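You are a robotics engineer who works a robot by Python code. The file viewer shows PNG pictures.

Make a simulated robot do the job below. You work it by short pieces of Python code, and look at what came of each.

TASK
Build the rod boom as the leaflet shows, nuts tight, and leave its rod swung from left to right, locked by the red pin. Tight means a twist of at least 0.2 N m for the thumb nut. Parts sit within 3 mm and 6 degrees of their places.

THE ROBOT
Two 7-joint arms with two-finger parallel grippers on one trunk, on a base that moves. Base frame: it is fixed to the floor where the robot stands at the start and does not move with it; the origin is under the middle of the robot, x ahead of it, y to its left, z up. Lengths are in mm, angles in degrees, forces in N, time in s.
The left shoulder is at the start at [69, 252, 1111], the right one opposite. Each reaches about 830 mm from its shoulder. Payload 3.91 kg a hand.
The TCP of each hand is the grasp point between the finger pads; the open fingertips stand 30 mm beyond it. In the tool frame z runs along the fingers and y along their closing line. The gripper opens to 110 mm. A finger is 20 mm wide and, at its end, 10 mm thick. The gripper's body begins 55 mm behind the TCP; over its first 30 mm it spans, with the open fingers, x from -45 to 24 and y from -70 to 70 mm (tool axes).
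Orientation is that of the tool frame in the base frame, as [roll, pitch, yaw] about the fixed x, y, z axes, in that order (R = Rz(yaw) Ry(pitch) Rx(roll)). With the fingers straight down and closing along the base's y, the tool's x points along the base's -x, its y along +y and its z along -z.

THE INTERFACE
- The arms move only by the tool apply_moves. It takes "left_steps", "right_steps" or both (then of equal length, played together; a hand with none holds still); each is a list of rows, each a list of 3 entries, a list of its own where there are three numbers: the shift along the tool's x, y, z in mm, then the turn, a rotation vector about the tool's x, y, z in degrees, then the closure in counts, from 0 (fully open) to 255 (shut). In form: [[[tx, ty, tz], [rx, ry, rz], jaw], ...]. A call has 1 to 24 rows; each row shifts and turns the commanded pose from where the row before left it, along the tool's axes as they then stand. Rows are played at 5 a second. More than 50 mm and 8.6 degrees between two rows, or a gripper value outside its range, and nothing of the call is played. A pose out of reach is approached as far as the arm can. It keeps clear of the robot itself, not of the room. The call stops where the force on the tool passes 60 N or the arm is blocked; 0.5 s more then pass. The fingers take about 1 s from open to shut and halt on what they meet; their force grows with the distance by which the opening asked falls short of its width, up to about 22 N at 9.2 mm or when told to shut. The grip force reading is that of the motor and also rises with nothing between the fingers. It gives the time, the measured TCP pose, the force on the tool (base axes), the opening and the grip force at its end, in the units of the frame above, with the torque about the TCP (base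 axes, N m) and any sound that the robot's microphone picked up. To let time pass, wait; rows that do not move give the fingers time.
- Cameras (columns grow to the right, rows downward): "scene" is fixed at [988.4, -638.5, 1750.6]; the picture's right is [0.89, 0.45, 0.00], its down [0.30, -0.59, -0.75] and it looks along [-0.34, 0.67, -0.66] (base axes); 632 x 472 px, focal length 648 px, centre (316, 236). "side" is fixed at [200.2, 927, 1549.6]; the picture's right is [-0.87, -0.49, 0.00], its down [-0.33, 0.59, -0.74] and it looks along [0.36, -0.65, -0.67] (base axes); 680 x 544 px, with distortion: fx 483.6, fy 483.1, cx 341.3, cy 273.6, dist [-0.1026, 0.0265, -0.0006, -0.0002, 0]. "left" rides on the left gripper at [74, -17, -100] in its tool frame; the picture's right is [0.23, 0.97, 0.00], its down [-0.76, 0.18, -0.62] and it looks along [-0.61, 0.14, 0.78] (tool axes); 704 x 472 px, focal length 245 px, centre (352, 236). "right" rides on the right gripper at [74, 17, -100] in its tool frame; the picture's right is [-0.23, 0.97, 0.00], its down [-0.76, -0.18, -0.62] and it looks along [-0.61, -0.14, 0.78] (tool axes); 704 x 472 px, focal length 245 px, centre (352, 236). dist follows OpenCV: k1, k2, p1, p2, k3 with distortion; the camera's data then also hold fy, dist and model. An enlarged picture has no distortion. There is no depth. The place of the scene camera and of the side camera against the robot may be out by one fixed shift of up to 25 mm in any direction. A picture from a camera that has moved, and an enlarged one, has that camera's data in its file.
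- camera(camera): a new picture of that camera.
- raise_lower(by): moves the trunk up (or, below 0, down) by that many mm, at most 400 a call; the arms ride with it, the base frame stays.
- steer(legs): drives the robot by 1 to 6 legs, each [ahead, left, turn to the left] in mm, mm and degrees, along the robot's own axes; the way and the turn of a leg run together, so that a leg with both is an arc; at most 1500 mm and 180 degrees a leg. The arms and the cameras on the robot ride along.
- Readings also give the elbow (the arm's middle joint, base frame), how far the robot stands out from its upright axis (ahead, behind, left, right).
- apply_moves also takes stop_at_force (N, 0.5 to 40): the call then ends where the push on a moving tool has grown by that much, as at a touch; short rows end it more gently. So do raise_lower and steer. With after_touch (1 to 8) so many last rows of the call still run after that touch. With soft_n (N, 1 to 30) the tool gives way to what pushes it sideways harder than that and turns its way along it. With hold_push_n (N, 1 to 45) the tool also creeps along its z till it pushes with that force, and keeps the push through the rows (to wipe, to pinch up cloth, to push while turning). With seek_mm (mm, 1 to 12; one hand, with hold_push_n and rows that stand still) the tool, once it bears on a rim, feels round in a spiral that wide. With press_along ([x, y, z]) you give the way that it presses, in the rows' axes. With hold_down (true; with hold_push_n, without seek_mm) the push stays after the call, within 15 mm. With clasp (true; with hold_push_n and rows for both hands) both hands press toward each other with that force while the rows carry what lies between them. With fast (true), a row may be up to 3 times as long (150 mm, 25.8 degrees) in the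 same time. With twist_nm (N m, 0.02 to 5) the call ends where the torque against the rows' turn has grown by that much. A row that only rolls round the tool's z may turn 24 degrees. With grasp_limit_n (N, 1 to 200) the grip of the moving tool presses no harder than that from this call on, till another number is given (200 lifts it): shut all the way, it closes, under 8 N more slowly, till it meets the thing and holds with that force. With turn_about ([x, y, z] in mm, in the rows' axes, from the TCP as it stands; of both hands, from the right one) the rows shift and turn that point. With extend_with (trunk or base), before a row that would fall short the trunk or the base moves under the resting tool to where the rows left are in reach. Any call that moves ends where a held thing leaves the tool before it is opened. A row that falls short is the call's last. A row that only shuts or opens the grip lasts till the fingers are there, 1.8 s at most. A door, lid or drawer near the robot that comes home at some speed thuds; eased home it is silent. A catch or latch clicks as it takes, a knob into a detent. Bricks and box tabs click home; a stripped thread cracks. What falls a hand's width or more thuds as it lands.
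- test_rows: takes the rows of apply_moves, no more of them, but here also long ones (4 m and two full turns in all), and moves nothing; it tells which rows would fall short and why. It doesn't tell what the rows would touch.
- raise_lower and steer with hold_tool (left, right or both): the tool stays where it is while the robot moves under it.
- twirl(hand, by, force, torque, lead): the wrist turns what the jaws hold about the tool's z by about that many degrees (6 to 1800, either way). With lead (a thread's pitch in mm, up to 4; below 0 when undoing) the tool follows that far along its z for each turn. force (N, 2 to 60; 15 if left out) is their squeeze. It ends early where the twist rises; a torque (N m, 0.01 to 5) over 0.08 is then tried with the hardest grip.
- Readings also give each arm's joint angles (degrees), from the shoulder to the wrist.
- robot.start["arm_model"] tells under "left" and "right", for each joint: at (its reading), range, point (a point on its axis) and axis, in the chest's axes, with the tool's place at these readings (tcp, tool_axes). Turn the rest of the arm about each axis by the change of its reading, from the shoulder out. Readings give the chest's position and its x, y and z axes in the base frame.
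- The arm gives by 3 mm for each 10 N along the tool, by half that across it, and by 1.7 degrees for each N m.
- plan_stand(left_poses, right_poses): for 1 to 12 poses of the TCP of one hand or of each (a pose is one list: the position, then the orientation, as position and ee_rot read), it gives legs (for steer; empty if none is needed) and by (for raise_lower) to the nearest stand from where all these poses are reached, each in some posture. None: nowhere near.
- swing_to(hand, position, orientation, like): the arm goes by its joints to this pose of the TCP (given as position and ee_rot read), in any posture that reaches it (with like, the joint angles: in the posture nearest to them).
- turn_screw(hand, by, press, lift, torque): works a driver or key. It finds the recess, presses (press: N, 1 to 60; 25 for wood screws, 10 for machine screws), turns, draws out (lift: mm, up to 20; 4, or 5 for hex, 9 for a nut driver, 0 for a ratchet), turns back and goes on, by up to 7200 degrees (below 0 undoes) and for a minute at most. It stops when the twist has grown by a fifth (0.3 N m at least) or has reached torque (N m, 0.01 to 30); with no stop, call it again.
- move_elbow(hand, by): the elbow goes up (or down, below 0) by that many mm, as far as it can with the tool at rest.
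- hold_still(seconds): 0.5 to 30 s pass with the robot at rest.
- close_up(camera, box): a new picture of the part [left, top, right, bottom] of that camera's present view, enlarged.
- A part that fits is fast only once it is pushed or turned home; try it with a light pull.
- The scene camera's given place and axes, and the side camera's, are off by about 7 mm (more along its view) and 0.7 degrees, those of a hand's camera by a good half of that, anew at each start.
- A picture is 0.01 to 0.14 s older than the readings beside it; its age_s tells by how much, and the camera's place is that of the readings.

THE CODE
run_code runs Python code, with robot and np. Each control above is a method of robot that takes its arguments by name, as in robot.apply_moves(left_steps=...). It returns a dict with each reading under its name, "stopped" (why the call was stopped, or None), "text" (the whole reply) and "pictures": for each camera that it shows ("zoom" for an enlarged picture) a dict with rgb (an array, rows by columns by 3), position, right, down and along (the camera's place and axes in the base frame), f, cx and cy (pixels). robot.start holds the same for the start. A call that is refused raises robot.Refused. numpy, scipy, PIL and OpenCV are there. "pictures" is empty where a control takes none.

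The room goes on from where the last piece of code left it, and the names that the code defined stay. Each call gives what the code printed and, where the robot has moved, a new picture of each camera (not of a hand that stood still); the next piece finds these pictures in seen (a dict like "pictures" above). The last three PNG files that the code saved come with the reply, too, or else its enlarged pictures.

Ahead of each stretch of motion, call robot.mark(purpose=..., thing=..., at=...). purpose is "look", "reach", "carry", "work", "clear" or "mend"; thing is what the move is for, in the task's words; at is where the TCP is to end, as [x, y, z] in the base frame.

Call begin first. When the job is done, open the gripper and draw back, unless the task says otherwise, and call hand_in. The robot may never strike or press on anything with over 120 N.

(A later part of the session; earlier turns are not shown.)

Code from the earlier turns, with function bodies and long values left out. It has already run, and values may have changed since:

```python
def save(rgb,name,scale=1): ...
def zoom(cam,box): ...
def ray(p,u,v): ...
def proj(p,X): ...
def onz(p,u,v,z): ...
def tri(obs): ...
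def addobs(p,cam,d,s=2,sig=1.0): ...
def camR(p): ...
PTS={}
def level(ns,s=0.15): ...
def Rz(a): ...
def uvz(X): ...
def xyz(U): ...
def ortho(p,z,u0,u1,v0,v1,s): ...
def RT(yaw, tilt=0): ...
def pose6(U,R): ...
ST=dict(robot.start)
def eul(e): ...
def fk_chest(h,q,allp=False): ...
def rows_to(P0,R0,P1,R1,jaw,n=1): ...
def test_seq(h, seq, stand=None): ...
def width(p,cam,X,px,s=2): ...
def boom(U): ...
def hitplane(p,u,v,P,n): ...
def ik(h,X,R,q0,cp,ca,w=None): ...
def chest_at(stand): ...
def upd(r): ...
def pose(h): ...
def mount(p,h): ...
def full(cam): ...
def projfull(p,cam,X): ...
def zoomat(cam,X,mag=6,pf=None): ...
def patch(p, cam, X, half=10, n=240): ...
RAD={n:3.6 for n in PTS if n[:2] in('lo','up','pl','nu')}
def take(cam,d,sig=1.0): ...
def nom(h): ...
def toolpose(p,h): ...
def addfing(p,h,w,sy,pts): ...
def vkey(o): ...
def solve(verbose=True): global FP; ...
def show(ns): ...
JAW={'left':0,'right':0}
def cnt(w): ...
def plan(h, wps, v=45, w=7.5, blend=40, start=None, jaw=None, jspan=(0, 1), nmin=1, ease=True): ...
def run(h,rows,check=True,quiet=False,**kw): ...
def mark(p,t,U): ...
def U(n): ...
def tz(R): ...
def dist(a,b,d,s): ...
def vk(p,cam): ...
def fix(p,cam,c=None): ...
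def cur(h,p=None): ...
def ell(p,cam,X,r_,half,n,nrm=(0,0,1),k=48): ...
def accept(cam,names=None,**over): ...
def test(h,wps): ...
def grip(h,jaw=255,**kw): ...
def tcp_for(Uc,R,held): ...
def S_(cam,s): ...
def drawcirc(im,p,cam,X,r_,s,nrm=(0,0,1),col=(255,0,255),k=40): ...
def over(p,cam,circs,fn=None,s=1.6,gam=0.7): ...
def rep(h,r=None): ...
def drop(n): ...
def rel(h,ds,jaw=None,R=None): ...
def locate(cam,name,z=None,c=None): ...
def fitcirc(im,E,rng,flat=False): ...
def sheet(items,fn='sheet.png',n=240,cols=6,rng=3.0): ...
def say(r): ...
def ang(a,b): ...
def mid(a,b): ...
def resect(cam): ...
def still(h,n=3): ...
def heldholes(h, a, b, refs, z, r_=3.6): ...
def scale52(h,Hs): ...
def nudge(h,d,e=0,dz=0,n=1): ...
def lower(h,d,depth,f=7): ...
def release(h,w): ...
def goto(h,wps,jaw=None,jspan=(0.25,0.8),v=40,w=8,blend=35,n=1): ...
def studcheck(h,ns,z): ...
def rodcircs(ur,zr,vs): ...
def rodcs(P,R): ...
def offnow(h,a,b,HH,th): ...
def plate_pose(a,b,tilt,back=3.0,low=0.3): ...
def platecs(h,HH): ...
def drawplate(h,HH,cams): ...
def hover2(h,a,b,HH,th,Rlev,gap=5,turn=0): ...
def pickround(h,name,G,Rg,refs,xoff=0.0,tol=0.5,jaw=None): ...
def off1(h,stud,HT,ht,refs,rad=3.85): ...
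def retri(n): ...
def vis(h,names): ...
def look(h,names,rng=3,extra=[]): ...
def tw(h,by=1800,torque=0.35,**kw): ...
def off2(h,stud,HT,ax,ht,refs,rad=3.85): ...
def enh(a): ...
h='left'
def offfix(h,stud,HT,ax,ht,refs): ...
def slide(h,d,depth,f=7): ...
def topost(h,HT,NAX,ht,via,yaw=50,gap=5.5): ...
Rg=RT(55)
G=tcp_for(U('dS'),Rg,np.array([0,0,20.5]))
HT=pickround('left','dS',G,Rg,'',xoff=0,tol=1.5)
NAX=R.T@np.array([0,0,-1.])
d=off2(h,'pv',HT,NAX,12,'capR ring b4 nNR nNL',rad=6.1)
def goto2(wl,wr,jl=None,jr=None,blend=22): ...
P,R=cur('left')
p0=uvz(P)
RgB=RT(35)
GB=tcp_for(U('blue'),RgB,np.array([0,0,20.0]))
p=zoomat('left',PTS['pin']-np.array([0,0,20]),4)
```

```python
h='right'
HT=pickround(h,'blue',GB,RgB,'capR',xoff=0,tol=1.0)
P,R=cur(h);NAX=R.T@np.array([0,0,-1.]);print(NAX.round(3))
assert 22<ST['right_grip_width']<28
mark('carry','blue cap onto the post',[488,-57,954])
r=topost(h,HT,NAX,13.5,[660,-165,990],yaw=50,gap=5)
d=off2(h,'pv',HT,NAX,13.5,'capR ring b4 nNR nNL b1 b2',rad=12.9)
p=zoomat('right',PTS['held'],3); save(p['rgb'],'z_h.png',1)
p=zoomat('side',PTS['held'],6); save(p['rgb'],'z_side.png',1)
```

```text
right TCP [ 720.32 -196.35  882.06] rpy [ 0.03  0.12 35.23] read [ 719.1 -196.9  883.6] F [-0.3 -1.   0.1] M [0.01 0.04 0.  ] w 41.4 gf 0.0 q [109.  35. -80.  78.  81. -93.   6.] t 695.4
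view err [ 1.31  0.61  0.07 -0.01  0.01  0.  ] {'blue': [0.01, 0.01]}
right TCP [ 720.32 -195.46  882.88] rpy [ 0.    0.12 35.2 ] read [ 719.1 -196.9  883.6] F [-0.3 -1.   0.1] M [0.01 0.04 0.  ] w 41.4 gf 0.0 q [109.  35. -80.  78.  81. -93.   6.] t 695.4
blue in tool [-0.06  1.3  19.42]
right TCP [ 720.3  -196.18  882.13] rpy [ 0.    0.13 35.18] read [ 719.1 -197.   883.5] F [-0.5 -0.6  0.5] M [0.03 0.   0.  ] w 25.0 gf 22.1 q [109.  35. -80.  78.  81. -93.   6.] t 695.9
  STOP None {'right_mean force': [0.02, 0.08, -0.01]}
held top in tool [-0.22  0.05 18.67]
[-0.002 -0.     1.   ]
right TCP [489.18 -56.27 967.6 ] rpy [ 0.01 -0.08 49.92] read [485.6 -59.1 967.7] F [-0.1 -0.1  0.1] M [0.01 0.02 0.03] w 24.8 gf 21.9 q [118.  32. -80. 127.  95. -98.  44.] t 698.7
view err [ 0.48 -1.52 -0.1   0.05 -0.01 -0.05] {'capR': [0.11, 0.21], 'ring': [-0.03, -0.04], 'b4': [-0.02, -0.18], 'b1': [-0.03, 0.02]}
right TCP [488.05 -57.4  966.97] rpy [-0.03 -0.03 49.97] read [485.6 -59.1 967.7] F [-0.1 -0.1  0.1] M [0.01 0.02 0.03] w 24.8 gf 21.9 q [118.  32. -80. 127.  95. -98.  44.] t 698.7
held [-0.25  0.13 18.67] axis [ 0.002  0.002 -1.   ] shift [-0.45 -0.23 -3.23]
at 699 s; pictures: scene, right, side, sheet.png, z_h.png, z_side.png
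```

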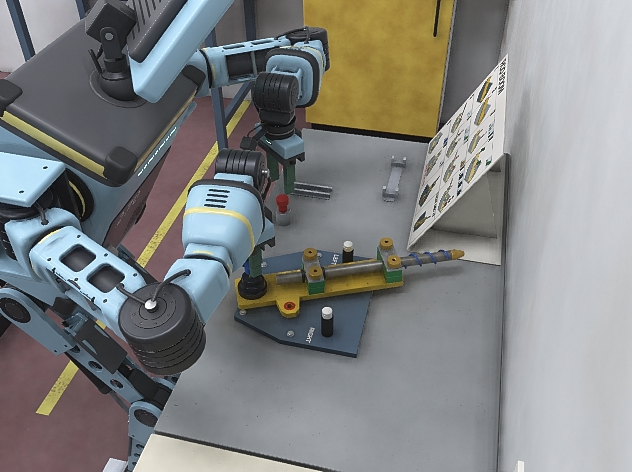

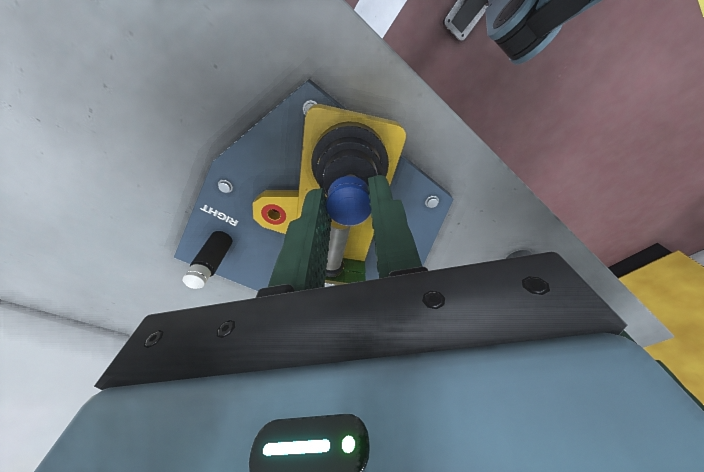

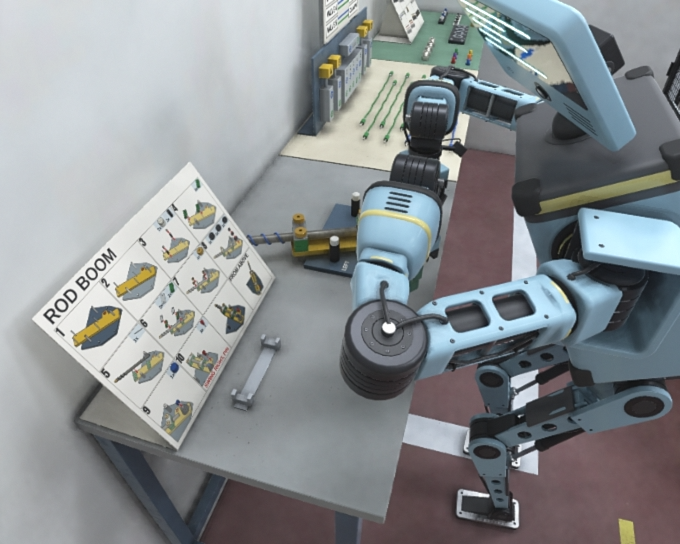

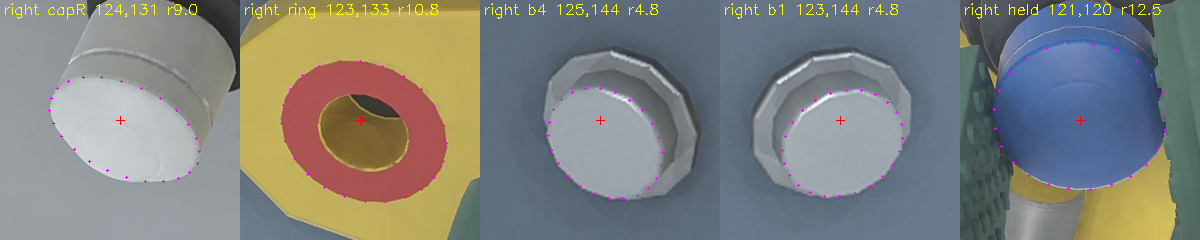

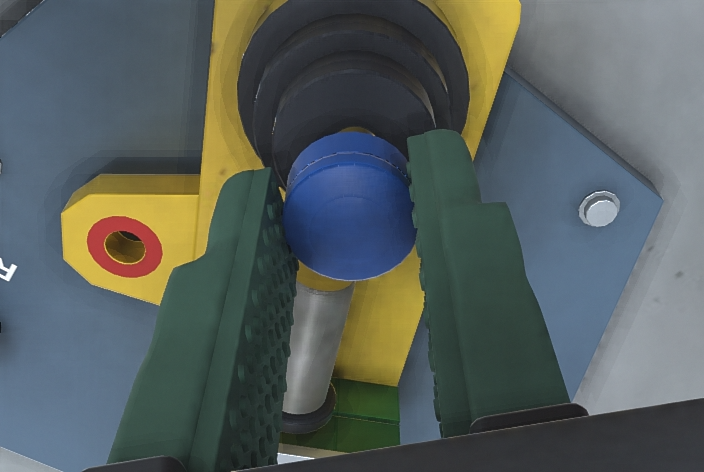

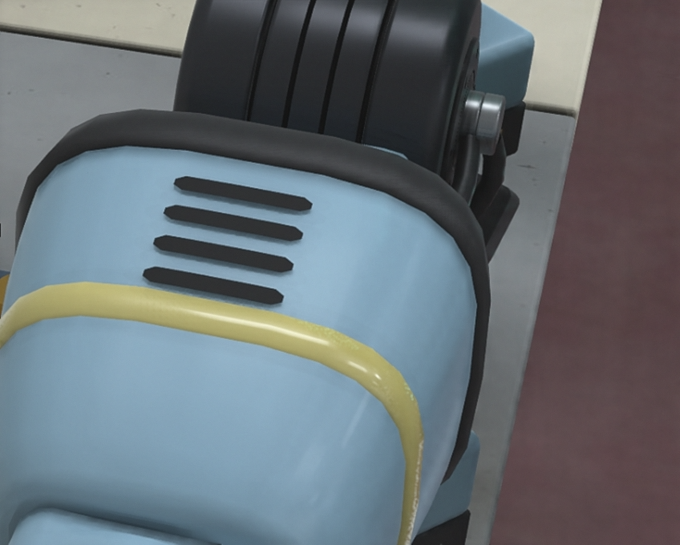

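```python
mark('work','press blue cap home',[487.7,-57.3,953])
r=run(h,rel(h,[[d[0]*.8,d[1]*.8,-2]]+[[0,0,-2]]*8),stop_at_force=14)
print([l for l in r['text'].split('\n') if 'sound' in l or 'hear' in l or 'snap' in l or 'click' in l])
d=off2(h,'pv',HT,NAX,13.5,'capR ring b4 b1',rad=12.9)
p=zoomat('right',PTS['held'],3); save(p['rgb'],'z_h.png',1)
p=zoomat('scene',PTS['held'],8); save(p['rgb'],'z_scene.png',1)
```

```text
right TCP [486.67 -58.12 956.32] rpy [-0.16 -0.23 49.8 ] read [486.9 -58.1 955.2] F [ 2.6 -4.1 12.4] M [-0.08 -0.03 -0.03] w 25.0 gf 22.0 q [116.  32. -81. 127.  93. -98.  45.] t 700.8
  STOP None {'heard': 'snap'}
['heard: snap']
view err [ 0.63 -0.4   0.77  0.04  0.01 -0.12] {'capR': [0.16, 0.16], 'ring': [-0.05, -0.02], 'b4': [-0.03, -0.13], 'b1': [-0.02, 0.0]}
right TCP [486.88 -57.94 955.64] rpy [-0.21 -0.17 49.89] read [486.9 -58.1 955.2] F [ 2.6 -4.1 12.4] M [-0.08 -0.03 -0.03] w 25.0 gf 22.0 q [116.  32. -81. 127.  93. -98.  45.] t 700.8
held [-0.33  0.11 18.67] axis [ 0.006  0.002 -1.   ] shift [0.52 0.26 8.11]
at 701 s; pictures: scene, right, side, sheet.png, z_h.png, z_scene.png
```

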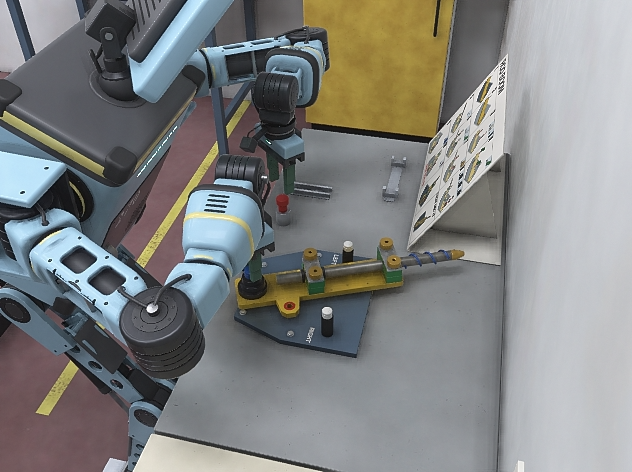

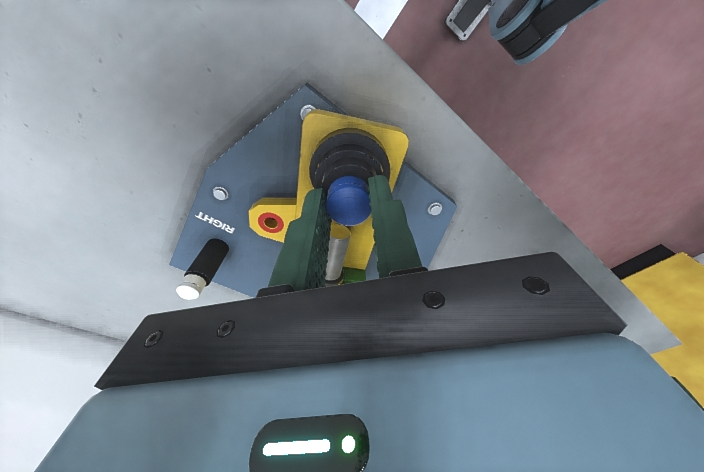

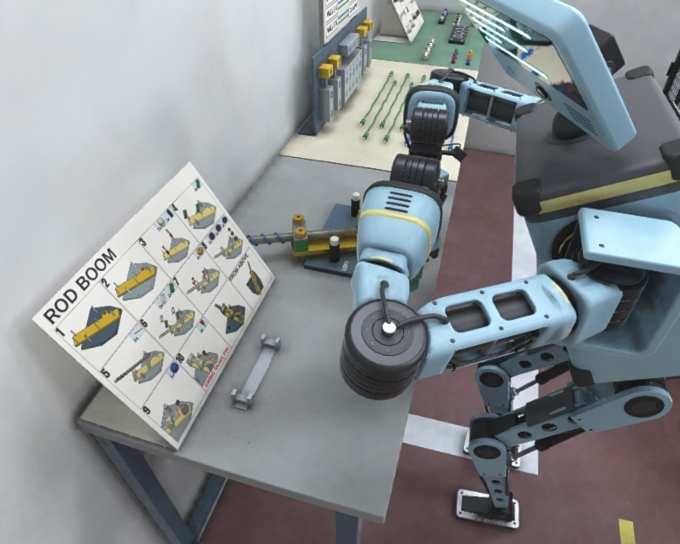

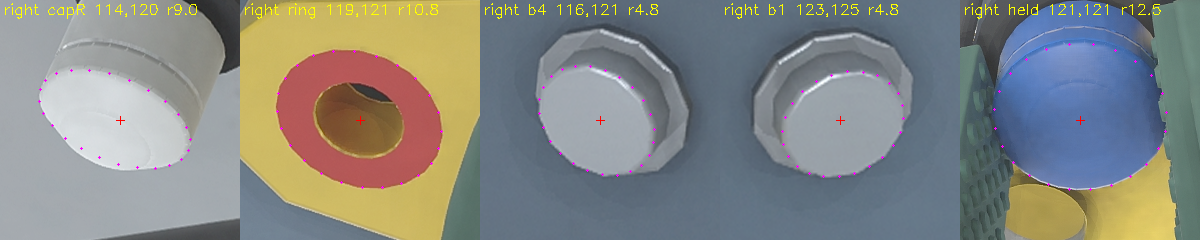

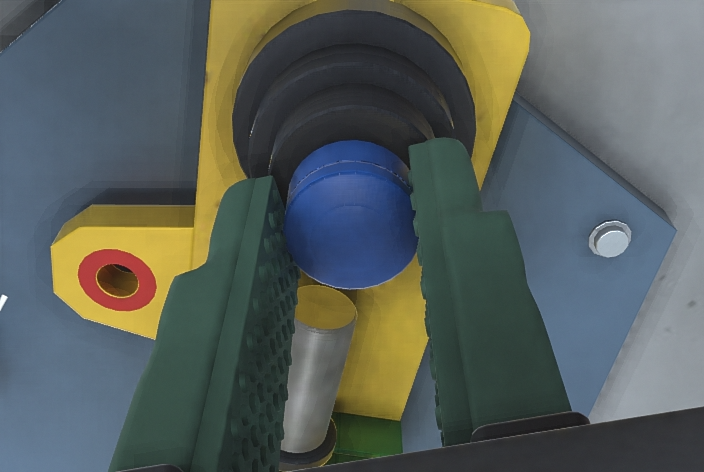

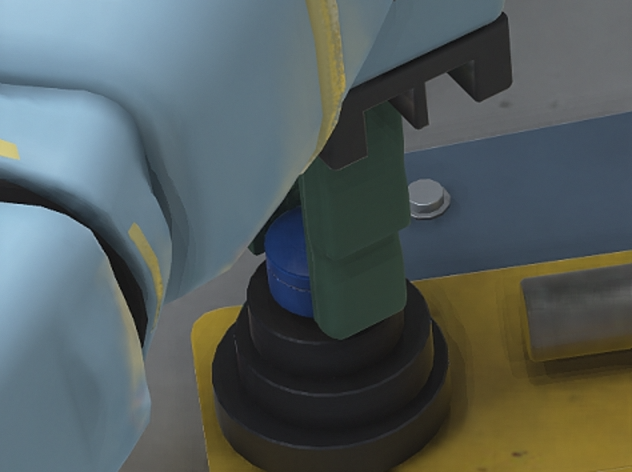

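```python
mark('work','try blue cap with a light pull',[487.3,-57.5,957])
r=run(h,rel(h,[[0.3,-0.4,3.0],[0,0,2.0],[0,0,1.2]])+still(h,2))
d=off2(h,'pv',HT,NAX,13.5,'capR ring b4 b1',rad=12.9)
```

```text
right TCP [486.6  -58.13 956.28] rpy [-0.11 -0.22 49.88] read [487.  -58.1 955.2] F [ 3.   1.3 -2.1] M [-0.   -0.09 -0.05] w 24.9 gf 22.2 q [116.  33. -81. 127.  93. -98.  45.] t 701.8
  STOP None {'right_mean force': [3.13, 2.35, -1.72]}
view err [ 0.64 -0.34  0.86  0.04  0.   -0.15] {'capR': [0.14, 0.18], 'ring': [-0.02, -0.0], 'b4': [-0.04, -0.16], 'b1': [-0.04, -0.0]}
right TCP [486.98 -57.99 955.7 ] rpy [-0.18 -0.17 49.97] read [487.  -58.1 955.2] F [ 3.   1.3 -2.1] M [-0.   -0.09 -0.05] w 24.9 gf 22.2 q [116.  33. -81. 127.  93. -98.  45.] t 701.8
held [-0.33  0.11 18.67] axis [ 0.006  0.002 -1.   ] shift [0.43 0.3  8.05]
at 702 s; pictures: scene, side, sheet.png
```

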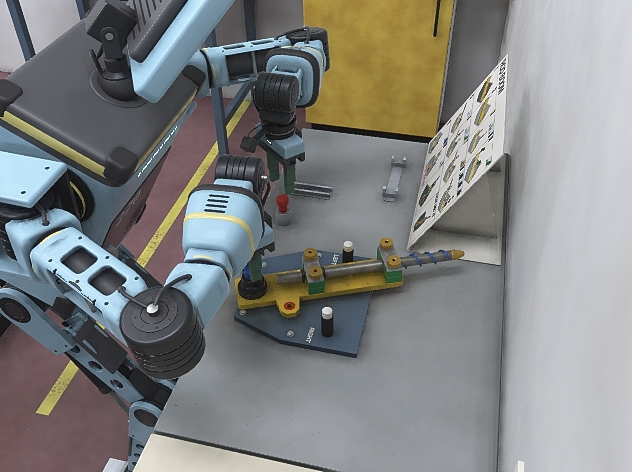

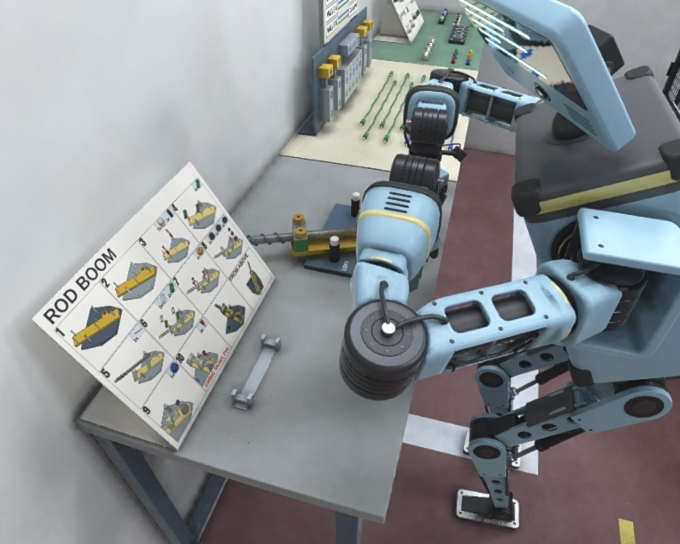

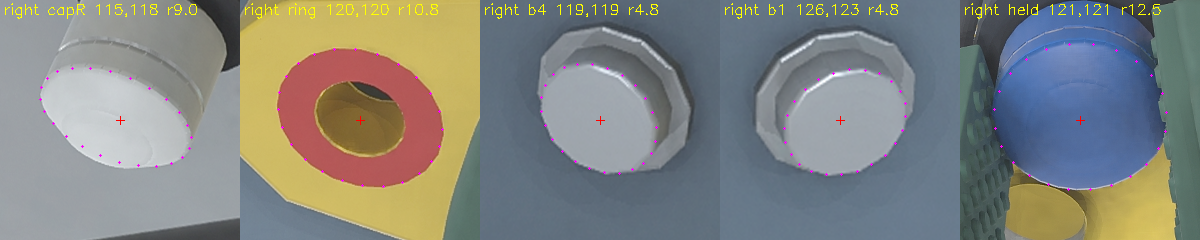

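```python
r=run(h,rel(h,[[0.3,0.3,1.4]])+still(h,2))
d=off2(h,'pv',HT,NAX,13.5,'capR ring b4 b1',rad=12.9)
PIV=np.array([566.3,-20.8,0])
def onboom(al,la,z,ang=25):
    a=np.radians(ang);return PIV+np.array([al*np.cos(a)-la*np.sin(a),al*np.sin(a)+la*np.cos(a),z])
p=zoomat('scene',xyz(onboom(250,0,900)),6)
over(p,'scene',[(xyz(onboom(al,0,909.5)),1.0) for al in range(200,340,10)],'z_scene.png',2)
for n in ('nFL','nFR','nNL','nNR','ring','pv'):
    q=U(n)-PIV;print(n,round(q[0]*np.cos(np.radians(25))+q[1]*np.sin(np.radians(25)),2),round(-q[0]*np.sin(np.radians(25))+q[1]*np.cos(np.radians(25)),2))
```

```text
right TCP [487.06 -58.1  956.53] rpy [-0.25  0.01 50.02] read [487.  -58.1 955.2] F [ 0.   0.5 -6.1] M [-0.04 -0.1  -0.01] w 24.9 gf 22.0 q [116.  33. -81. 127.  93. -98.  44.] t 702.5
  STOP None {'right_mean force': [0.25, 0.66, -5.34]}
view err [ 1.   -0.69  1.09  0.02  0.02  0.03] {'capR': [0.09, 0.12], 'ring': [-0.08, -0.05], 'b4': [0.02, -0.17], 'b1': [-0.02, 0.06]}
right TCP [486.98 -57.75 955.68] rpy [-0.2   0.   49.96] read [487.  -58.1 955.2] F [ 0.   0.5 -6.1] M [-0.04 -0.1  -0.01] w 24.9 gf 22.0 q [116.  33. -81. 127.  93. -98.  44.] t 702.5
held [-0.33  0.07 18.67] axis [ 0.004 -0.001 -1.   ] shift [0.46 0.17 8.07]
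nFL 179.25 25.97
nFR 179.26 -26.11
nNL 29.13 26.04
nNR 29.19 -26.01
ring -25.79 -55.99
pv -86.68 0.11
at 703 s; pictures: scene, side, sheet.png, z_scene.png
```

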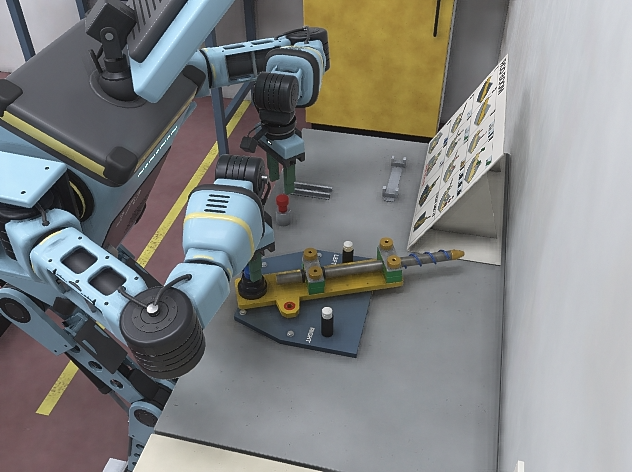

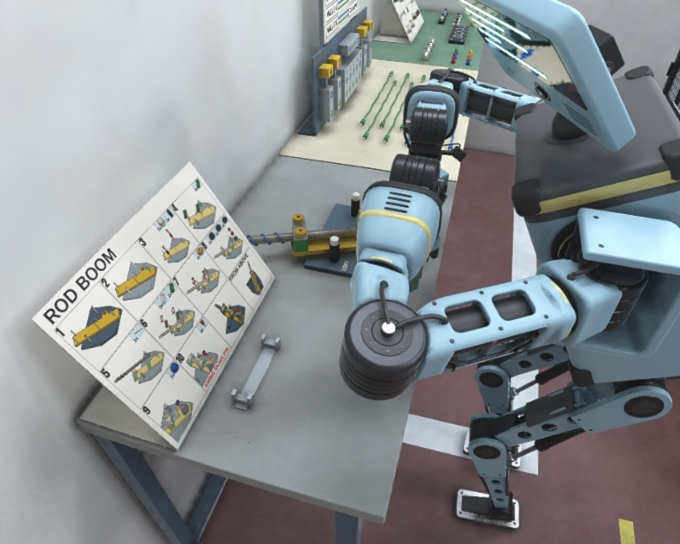

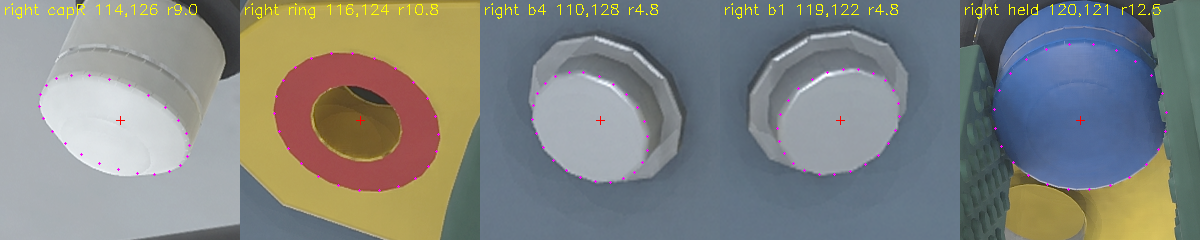

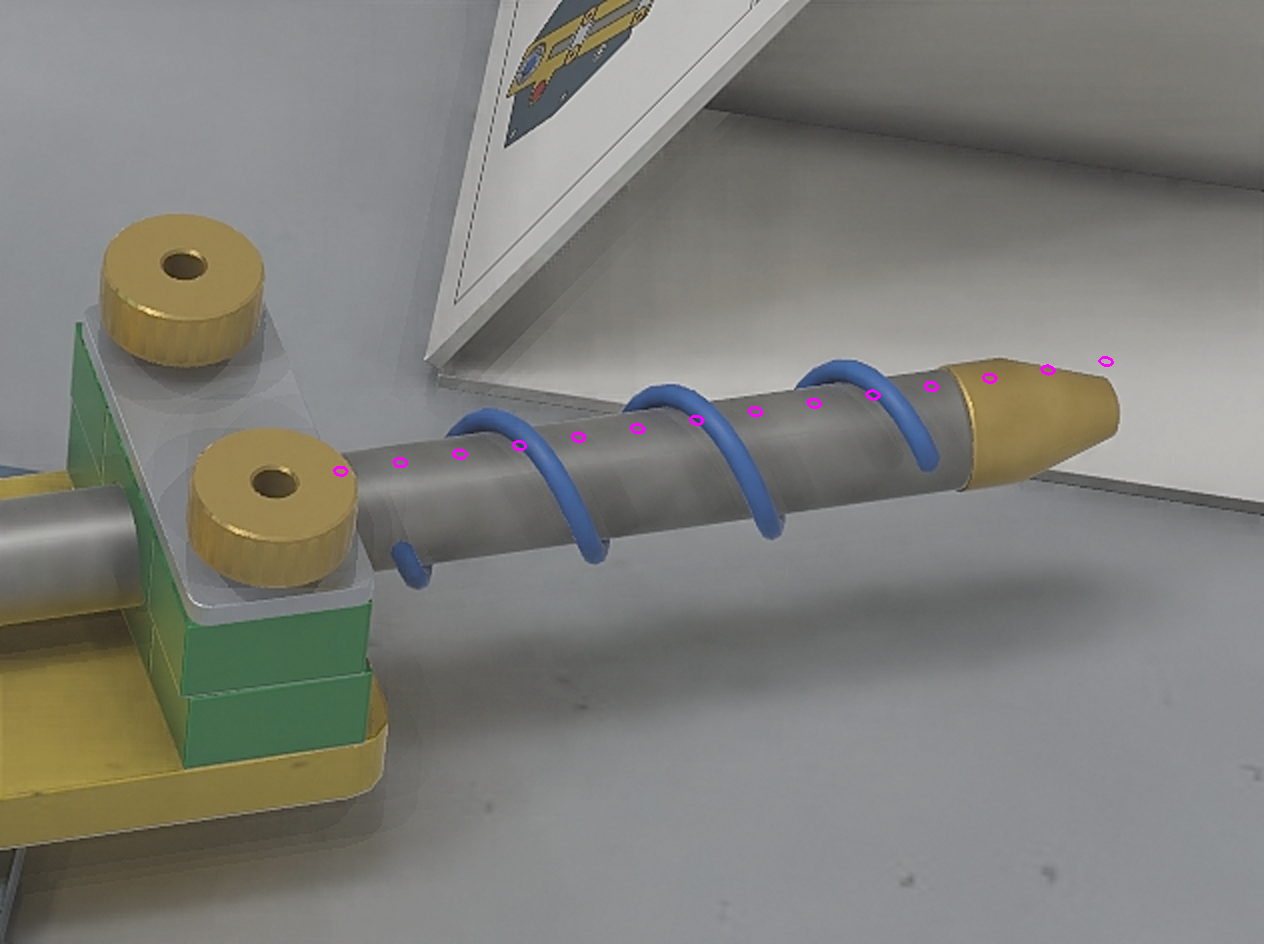

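```python
release(h,42)
P,R=cur(h);p0=uvz(P)
AL=230;GS=onboom(AL,0,921.5);RS=RT(25)
wps=[(p0+[0,0,34],R),(onboom(AL-12,0,990),RS),(GS+[0,0,28],RS)]
print(test(h,wps+[(GS,RS)]+[(onboom(AL,0,921.5,a),RT(a)) for a in (10,-10,-26)]))
mark('reach','free end of the rod',GS)
r=goto(h,wps,blend=20)
print(uvz(ST['right_elbow']))
look(h,'nFL nFR')
P,R=cur(h)
p=zoom('right',[235,60,470,290]) if False else zoomat('right',xyz(onboom(AL,0,905)),2.5)
over(p,'right',[(xyz(onboom(al,la,900.5)),0.6) for al in (220,230,240) for la in (-9,9)],'z_h.png',1)
```

```text
right hand would fall short: row 2, 3, 4, 5 (row 2: the arm is stretched; short by 9.0 mm and 1.0 degrees; another posture of the arm reaches the last pose; with extend_with the robot looks for a place from which the rows are in reach)
Traceback (most recent call last):
  File "code152", line 7, in <module>
    r=goto(h,wps,blend=20)
  File "code62", line 5, in goto
    return run(h,rows+[[[0,0,0],[0,0,0],rows[-1][2]]]*n)
  File "code19", line 41, in run
    if 'every row' not in t: raise RuntimeError(t)
                             ^^^^^^^^^^^^^^^^^^^^^
RuntimeError: right hand would fall short: row 11, 12 (row 11: the arm would meet the robot's body; short by 27.0 mm and 0.0 degrees; no clear posture reaches the last pose from here; it does with the base 100.0 mm ahead and 0.0 to the left; it does with the tool turned by [30.0, -4.0, 0.0] degrees about the base axes; with extend_with the robot looks for a place from which the rows are in reach)
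at 704 s; pictures: scene, right, side
```

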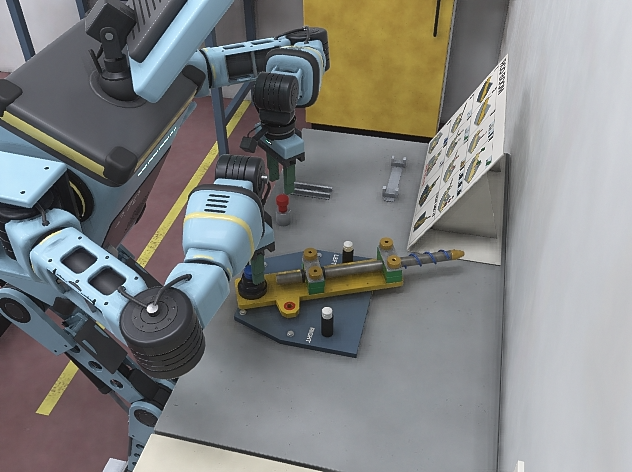

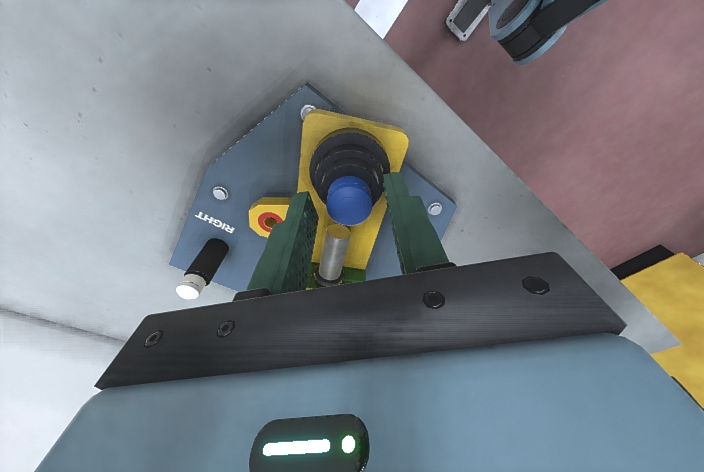

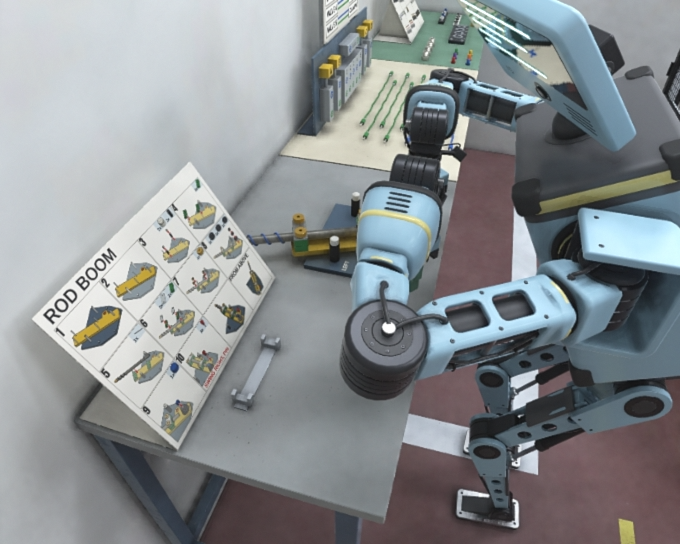

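```python
def swingpose(a,tilt,al=230,up=0):
    R=RT(a,tilt);return tcp_for(onboom(al,0,900.5+up,a),R,np.array([0,0,19.0])),R
for tilt in (15,20,25):
    GS,RS=swingpose(25,tilt)
    wps=[(p0+[0,0,34],R),(GS+[-8,-4,70],RS),(GS+[0,0,30],RS)]
    rows=plan(h,wps,v=40,w=8,blend=20);P1,R1=xyz(wps[-1][0]),RS
    for q,Rq in [(GS,RS)]+[swingpose(a,tilt) for a in (15,5,-5,-15,-26)]:
        rows+=rows_to(P1,R1,xyz(q),Rq,JAW[h]);P1,R1=xyz(q),Rq
    print(tilt,GS.round(1),len(rows),robot.test_rows(right_steps=rows)['text'][:250])
```

```text
15 [770.3  74.3 918.9] 18 every row is in reach
20 [768.9  73.7 918.4] 18 every row is in reach
25 [767.5  73.  917.7] 18 every row is in reach
at 704 s; pictures: scene, side
```

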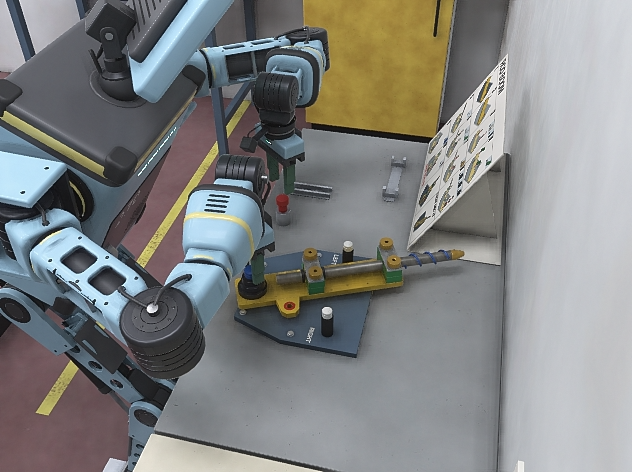

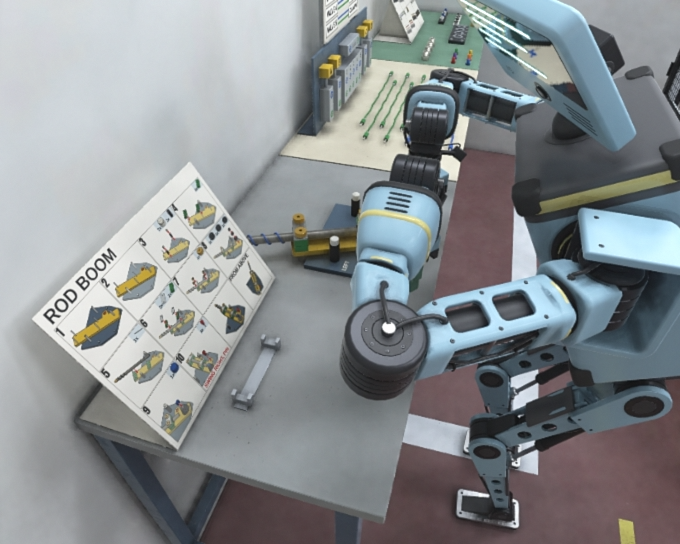

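```python
TILT=18
GS,RS=swingpose(25,TILT)
wps=[(p0+[0,0,34],R),(GS+[-8,-4,70],RS),(GS+[0,0,30],RS)]
mark('reach','free end of the rod',GS)
r=goto(h,wps,blend=20)
print(uvz(ST['right_elbow']))
look(h,'nFL nFR')
p=zoomat('right',xyz(onboom(AL,0,905)),2.5)
over(p,'right',[(xyz(onboom(al,la,900.5)),0.6) for al in (220,230,240) for la in (-9,9)],'z_h.png',1)
p=zoomat('side',xyz(onboom(AL,0,920)),5); save(p['rgb'],'z_side.png',1)
```

```text
right TCP [769.46  74.72 951.15] rpy [  0.11 -17.74  24.86] read [767.7  74.3 951.3] F [-0.5  0.3 -0.3] M [-0.02 -0.01  0.01] w 41.8 gf 0.1 q [116.   1. -82.  57.  74. -80.  31.] t 706.3
[ 517.14883177 -185.36034042 1104.6       ]
view err [ 0.9  -0.78  0.75  0.    0.01  0.01] {'nFL': [-0.01, 0.0], 'nFR': [0.02, -0.01]}
right TCP [769.46  74.98 950.71] rpy [  0.15 -17.77  24.82] read [767.7  74.3 951.3] F [-0.5  0.3 -0.3] M [-0.02 -0.01  0.01] w 41.8 gf 0.1 q [116.   1. -82.  57.  74. -80.  31.] t 706.3
at 706 s; pictures: scene, right, side, sheet.png, z_h.png, z_side.png
```

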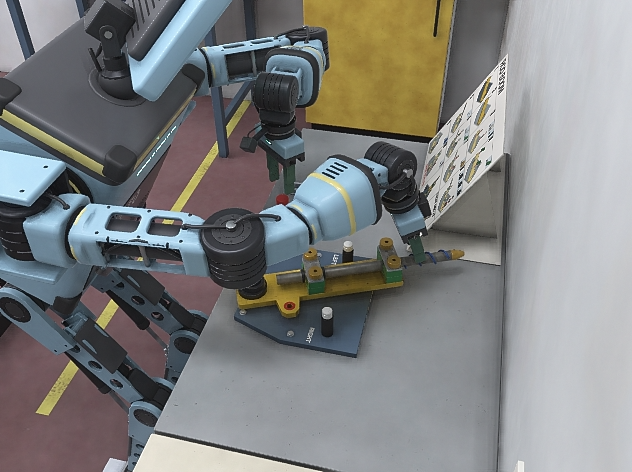

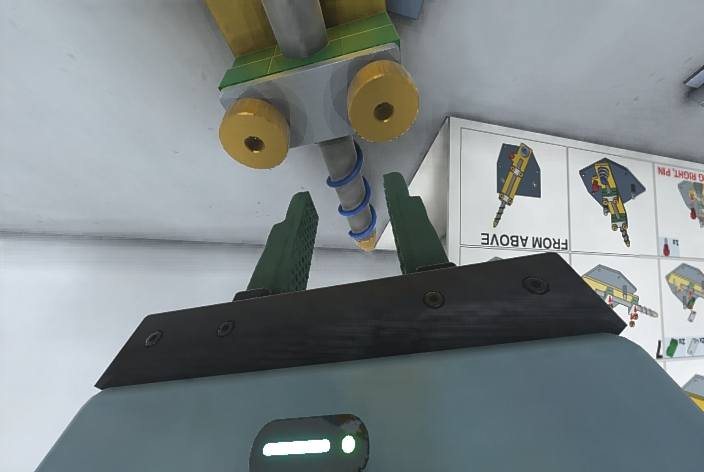

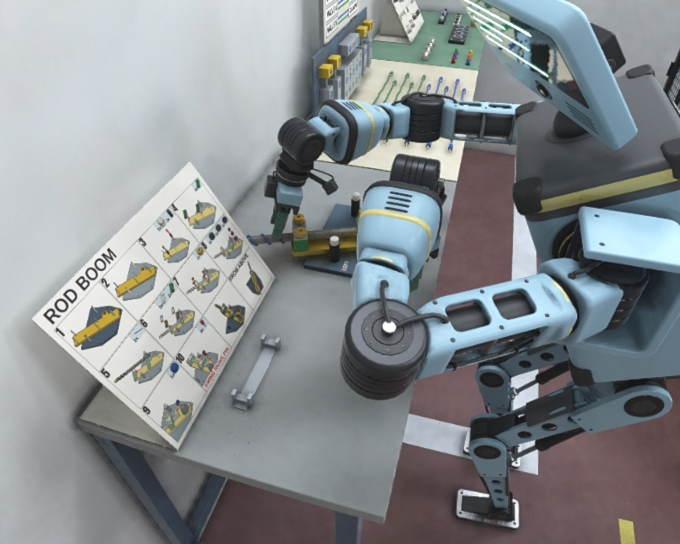

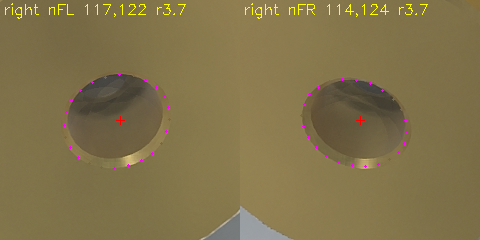

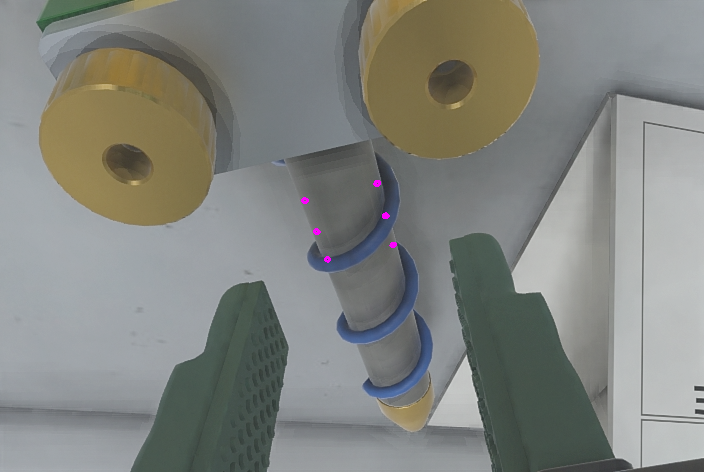

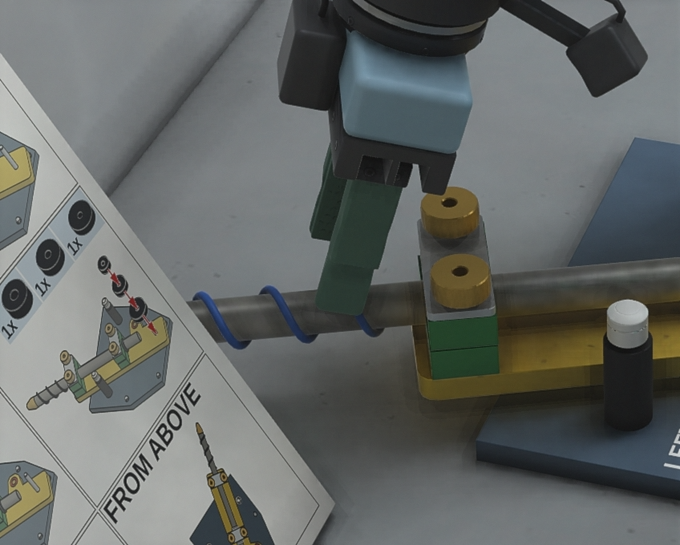

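```python
p=zoom('right',[455,120,665,260]); save(np.ascontiguousarray(p['rgb'][::-1,::-1]),'leaf.png',1.5)
r=run(h,plan(h,[(GS,RS)],v=8),stop_at_force=5)
assert not r['stopped']
look(h,'nFL nFR')
P,R=cur(h);o=R.T@(xyz(onboom(AL,0,900.5))-P);print('rod in tool',o.round(2))
rows=[[[0,float(o[1]),0],[0,0,0],JAW[h]]] if abs(o[1])>0.8 else []
r=run(h,rows+[[[0,0,0],[0,0,0],255]],check=False,grasp_limit_n=10)
p=zoomat('right',xyz(onboom(AL,0,905)),2.5); save(p['rgb'],'z_h.png',1)
```

```text
right TCP [769.81  73.25 919.35] rpy [ -0.19 -18.29  25.18] read [767.6  72.8 920.4] F [-0.5  0.9 -0.6] M [ 0.   -0.03 -0.03] w 41.8 gf 0.1 q [113.   1. -82.  58.  72. -78.  31.] t 708.2
view err [ 0.51 -0.83  0.69  0.01 -0.    0.03] {'nFL': [0.0, 0.07], 'nFR': [0.0, -0.08]}
right TCP [769.84  73.16 919.13] rpy [ -0.13 -18.32  25.11] read [767.6  72.8 920.4] F [-0.5  0.9 -0.6] M [ 0.   -0.03 -0.03] w 41.8 gf 0.1 q [113.   1. -82.  58.  72. -78.  31.] t 708.2
rod in tool [ 0.33  0.9  19.52]
right TCP [767.22  73.94 918.05] rpy [ -0.2  -18.17  25.19] read [767.2  73.7 920.2] F [-1.3 -2.7  1.5] M [ 0.02 -0.05 -0.01] w 26.7 gf 8.8 q [113.   1. -82.  58.  72. -78.  31.] t 709.5
at 710 s; pictures: scene, right, side, leaf.png, sheet.png, z_h.png
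```

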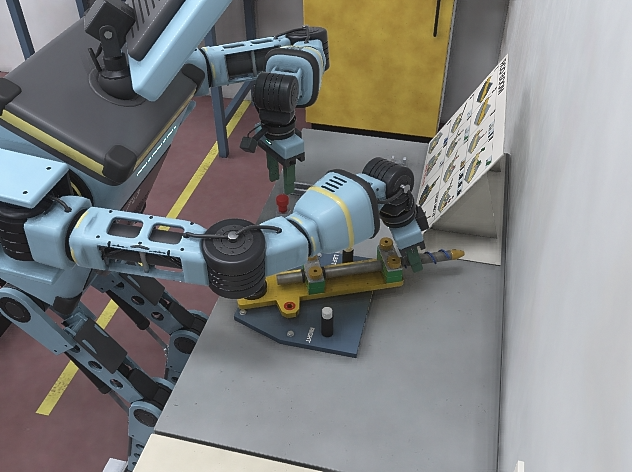

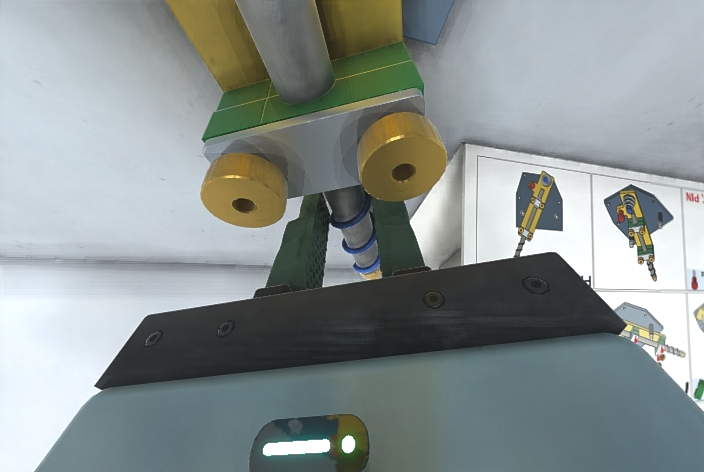

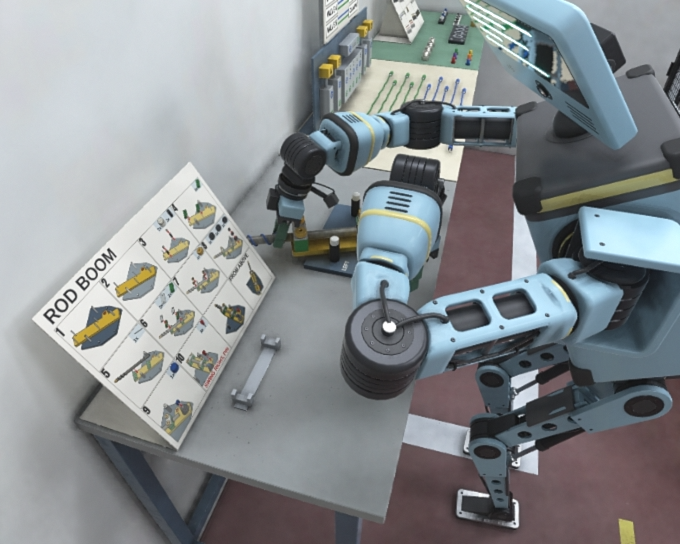

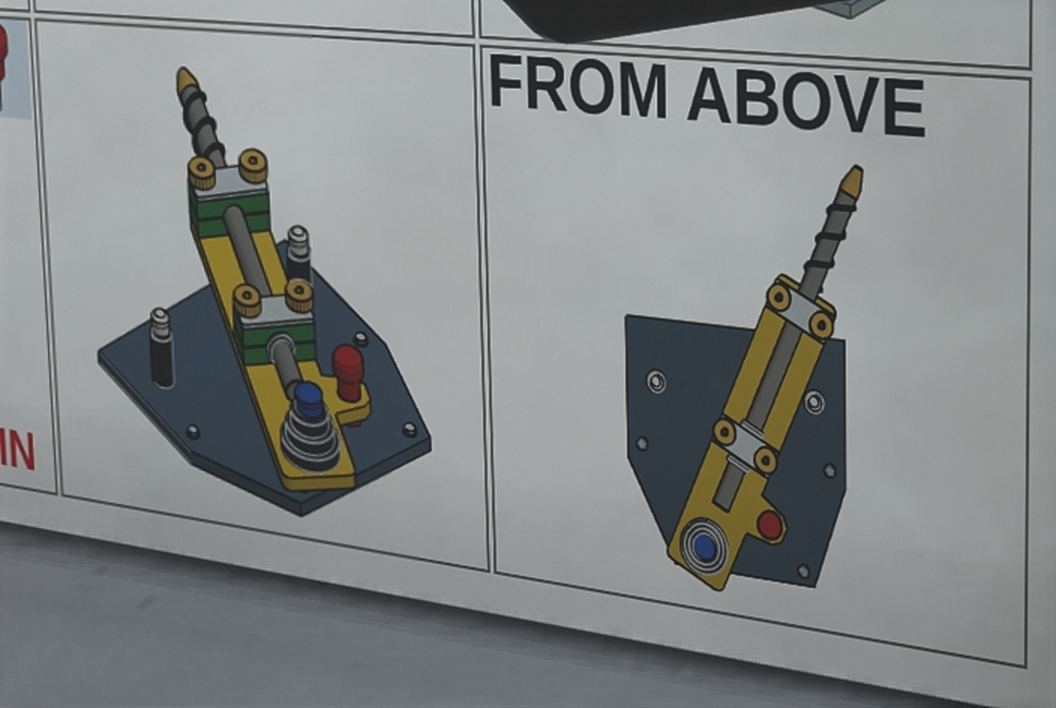

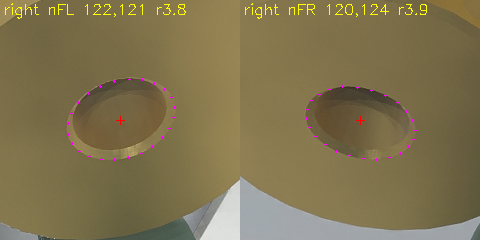

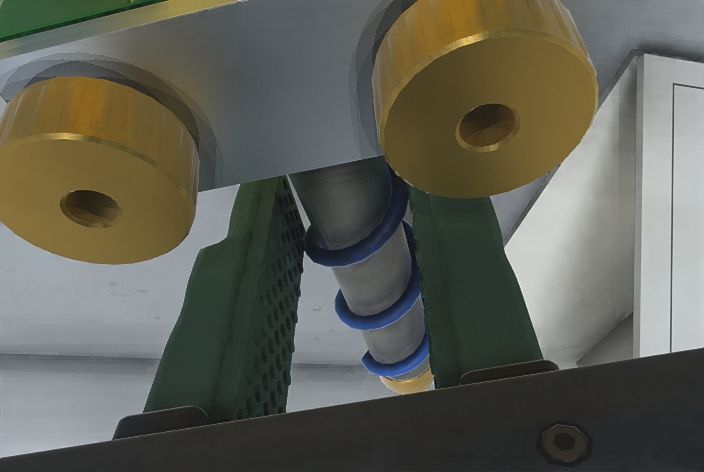

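```python
look(h,'nFL nFR')
BOOM0={n:U(n).copy() for n in ('nFL','nFR','nNL','nNR','ring','pv')}
def arc(h,angs):
    P0,R0=cur(h);C=xyz(PIV);rows=[];Pp,Rp=P0,R0
    for a in angs:
        T=Rz(a);P1=C+T@(P0-C);R1=T@R0
        rows+=rows_to(Pp,Rp,P1,R1,JAW[h]);Pp,Rp=P1,R1
    return rows
mark('work','swing the rod from left to right',swingpose(-25,TILT)[0])
st=np.array([0.7,1.4]+[2.15]*20+[1.3,0.6]);angs=-np.cumsum(st);print(angs[-1],len(angs))
r=run(h,arc(h,angs),stop_at_force=15)
print(uvz(ST['right_elbow']))
```

```text
view err [ 0.3   1.59  1.05 -0.   -0.01  0.05] {'nFL': [0.02, 0.21], 'nFR': [-0.01, -0.16]}
right TCP [768.88  73.81 919.51] rpy [ -0.12 -18.25  25.14] read [767.2  73.7 920.2] F [-1.3 -2.7  1.5] M [ 0.02 -0.05 -0.01] w 26.7 gf 8.8 q [113.   1. -82.  58.  72. -78.  31.] t 709.5
-46.999999999999986 24
right TCP [ 775.99 -104.52  918.06] rpy [  0.48 -18.19 -21.9 ] read [ 773.5 -106.1  918.9] F [2.2 1.  2.9] M [ 0.05 -0.02 -0.05] w 26.6 gf 8.4 q [115.  22. -85.  74.  68. -86.  74.] t 718.5
[ 504.52380848 -305.88340372 1088.2       ]
at 719 s; pictures: scene, right, side, sheet.png
```

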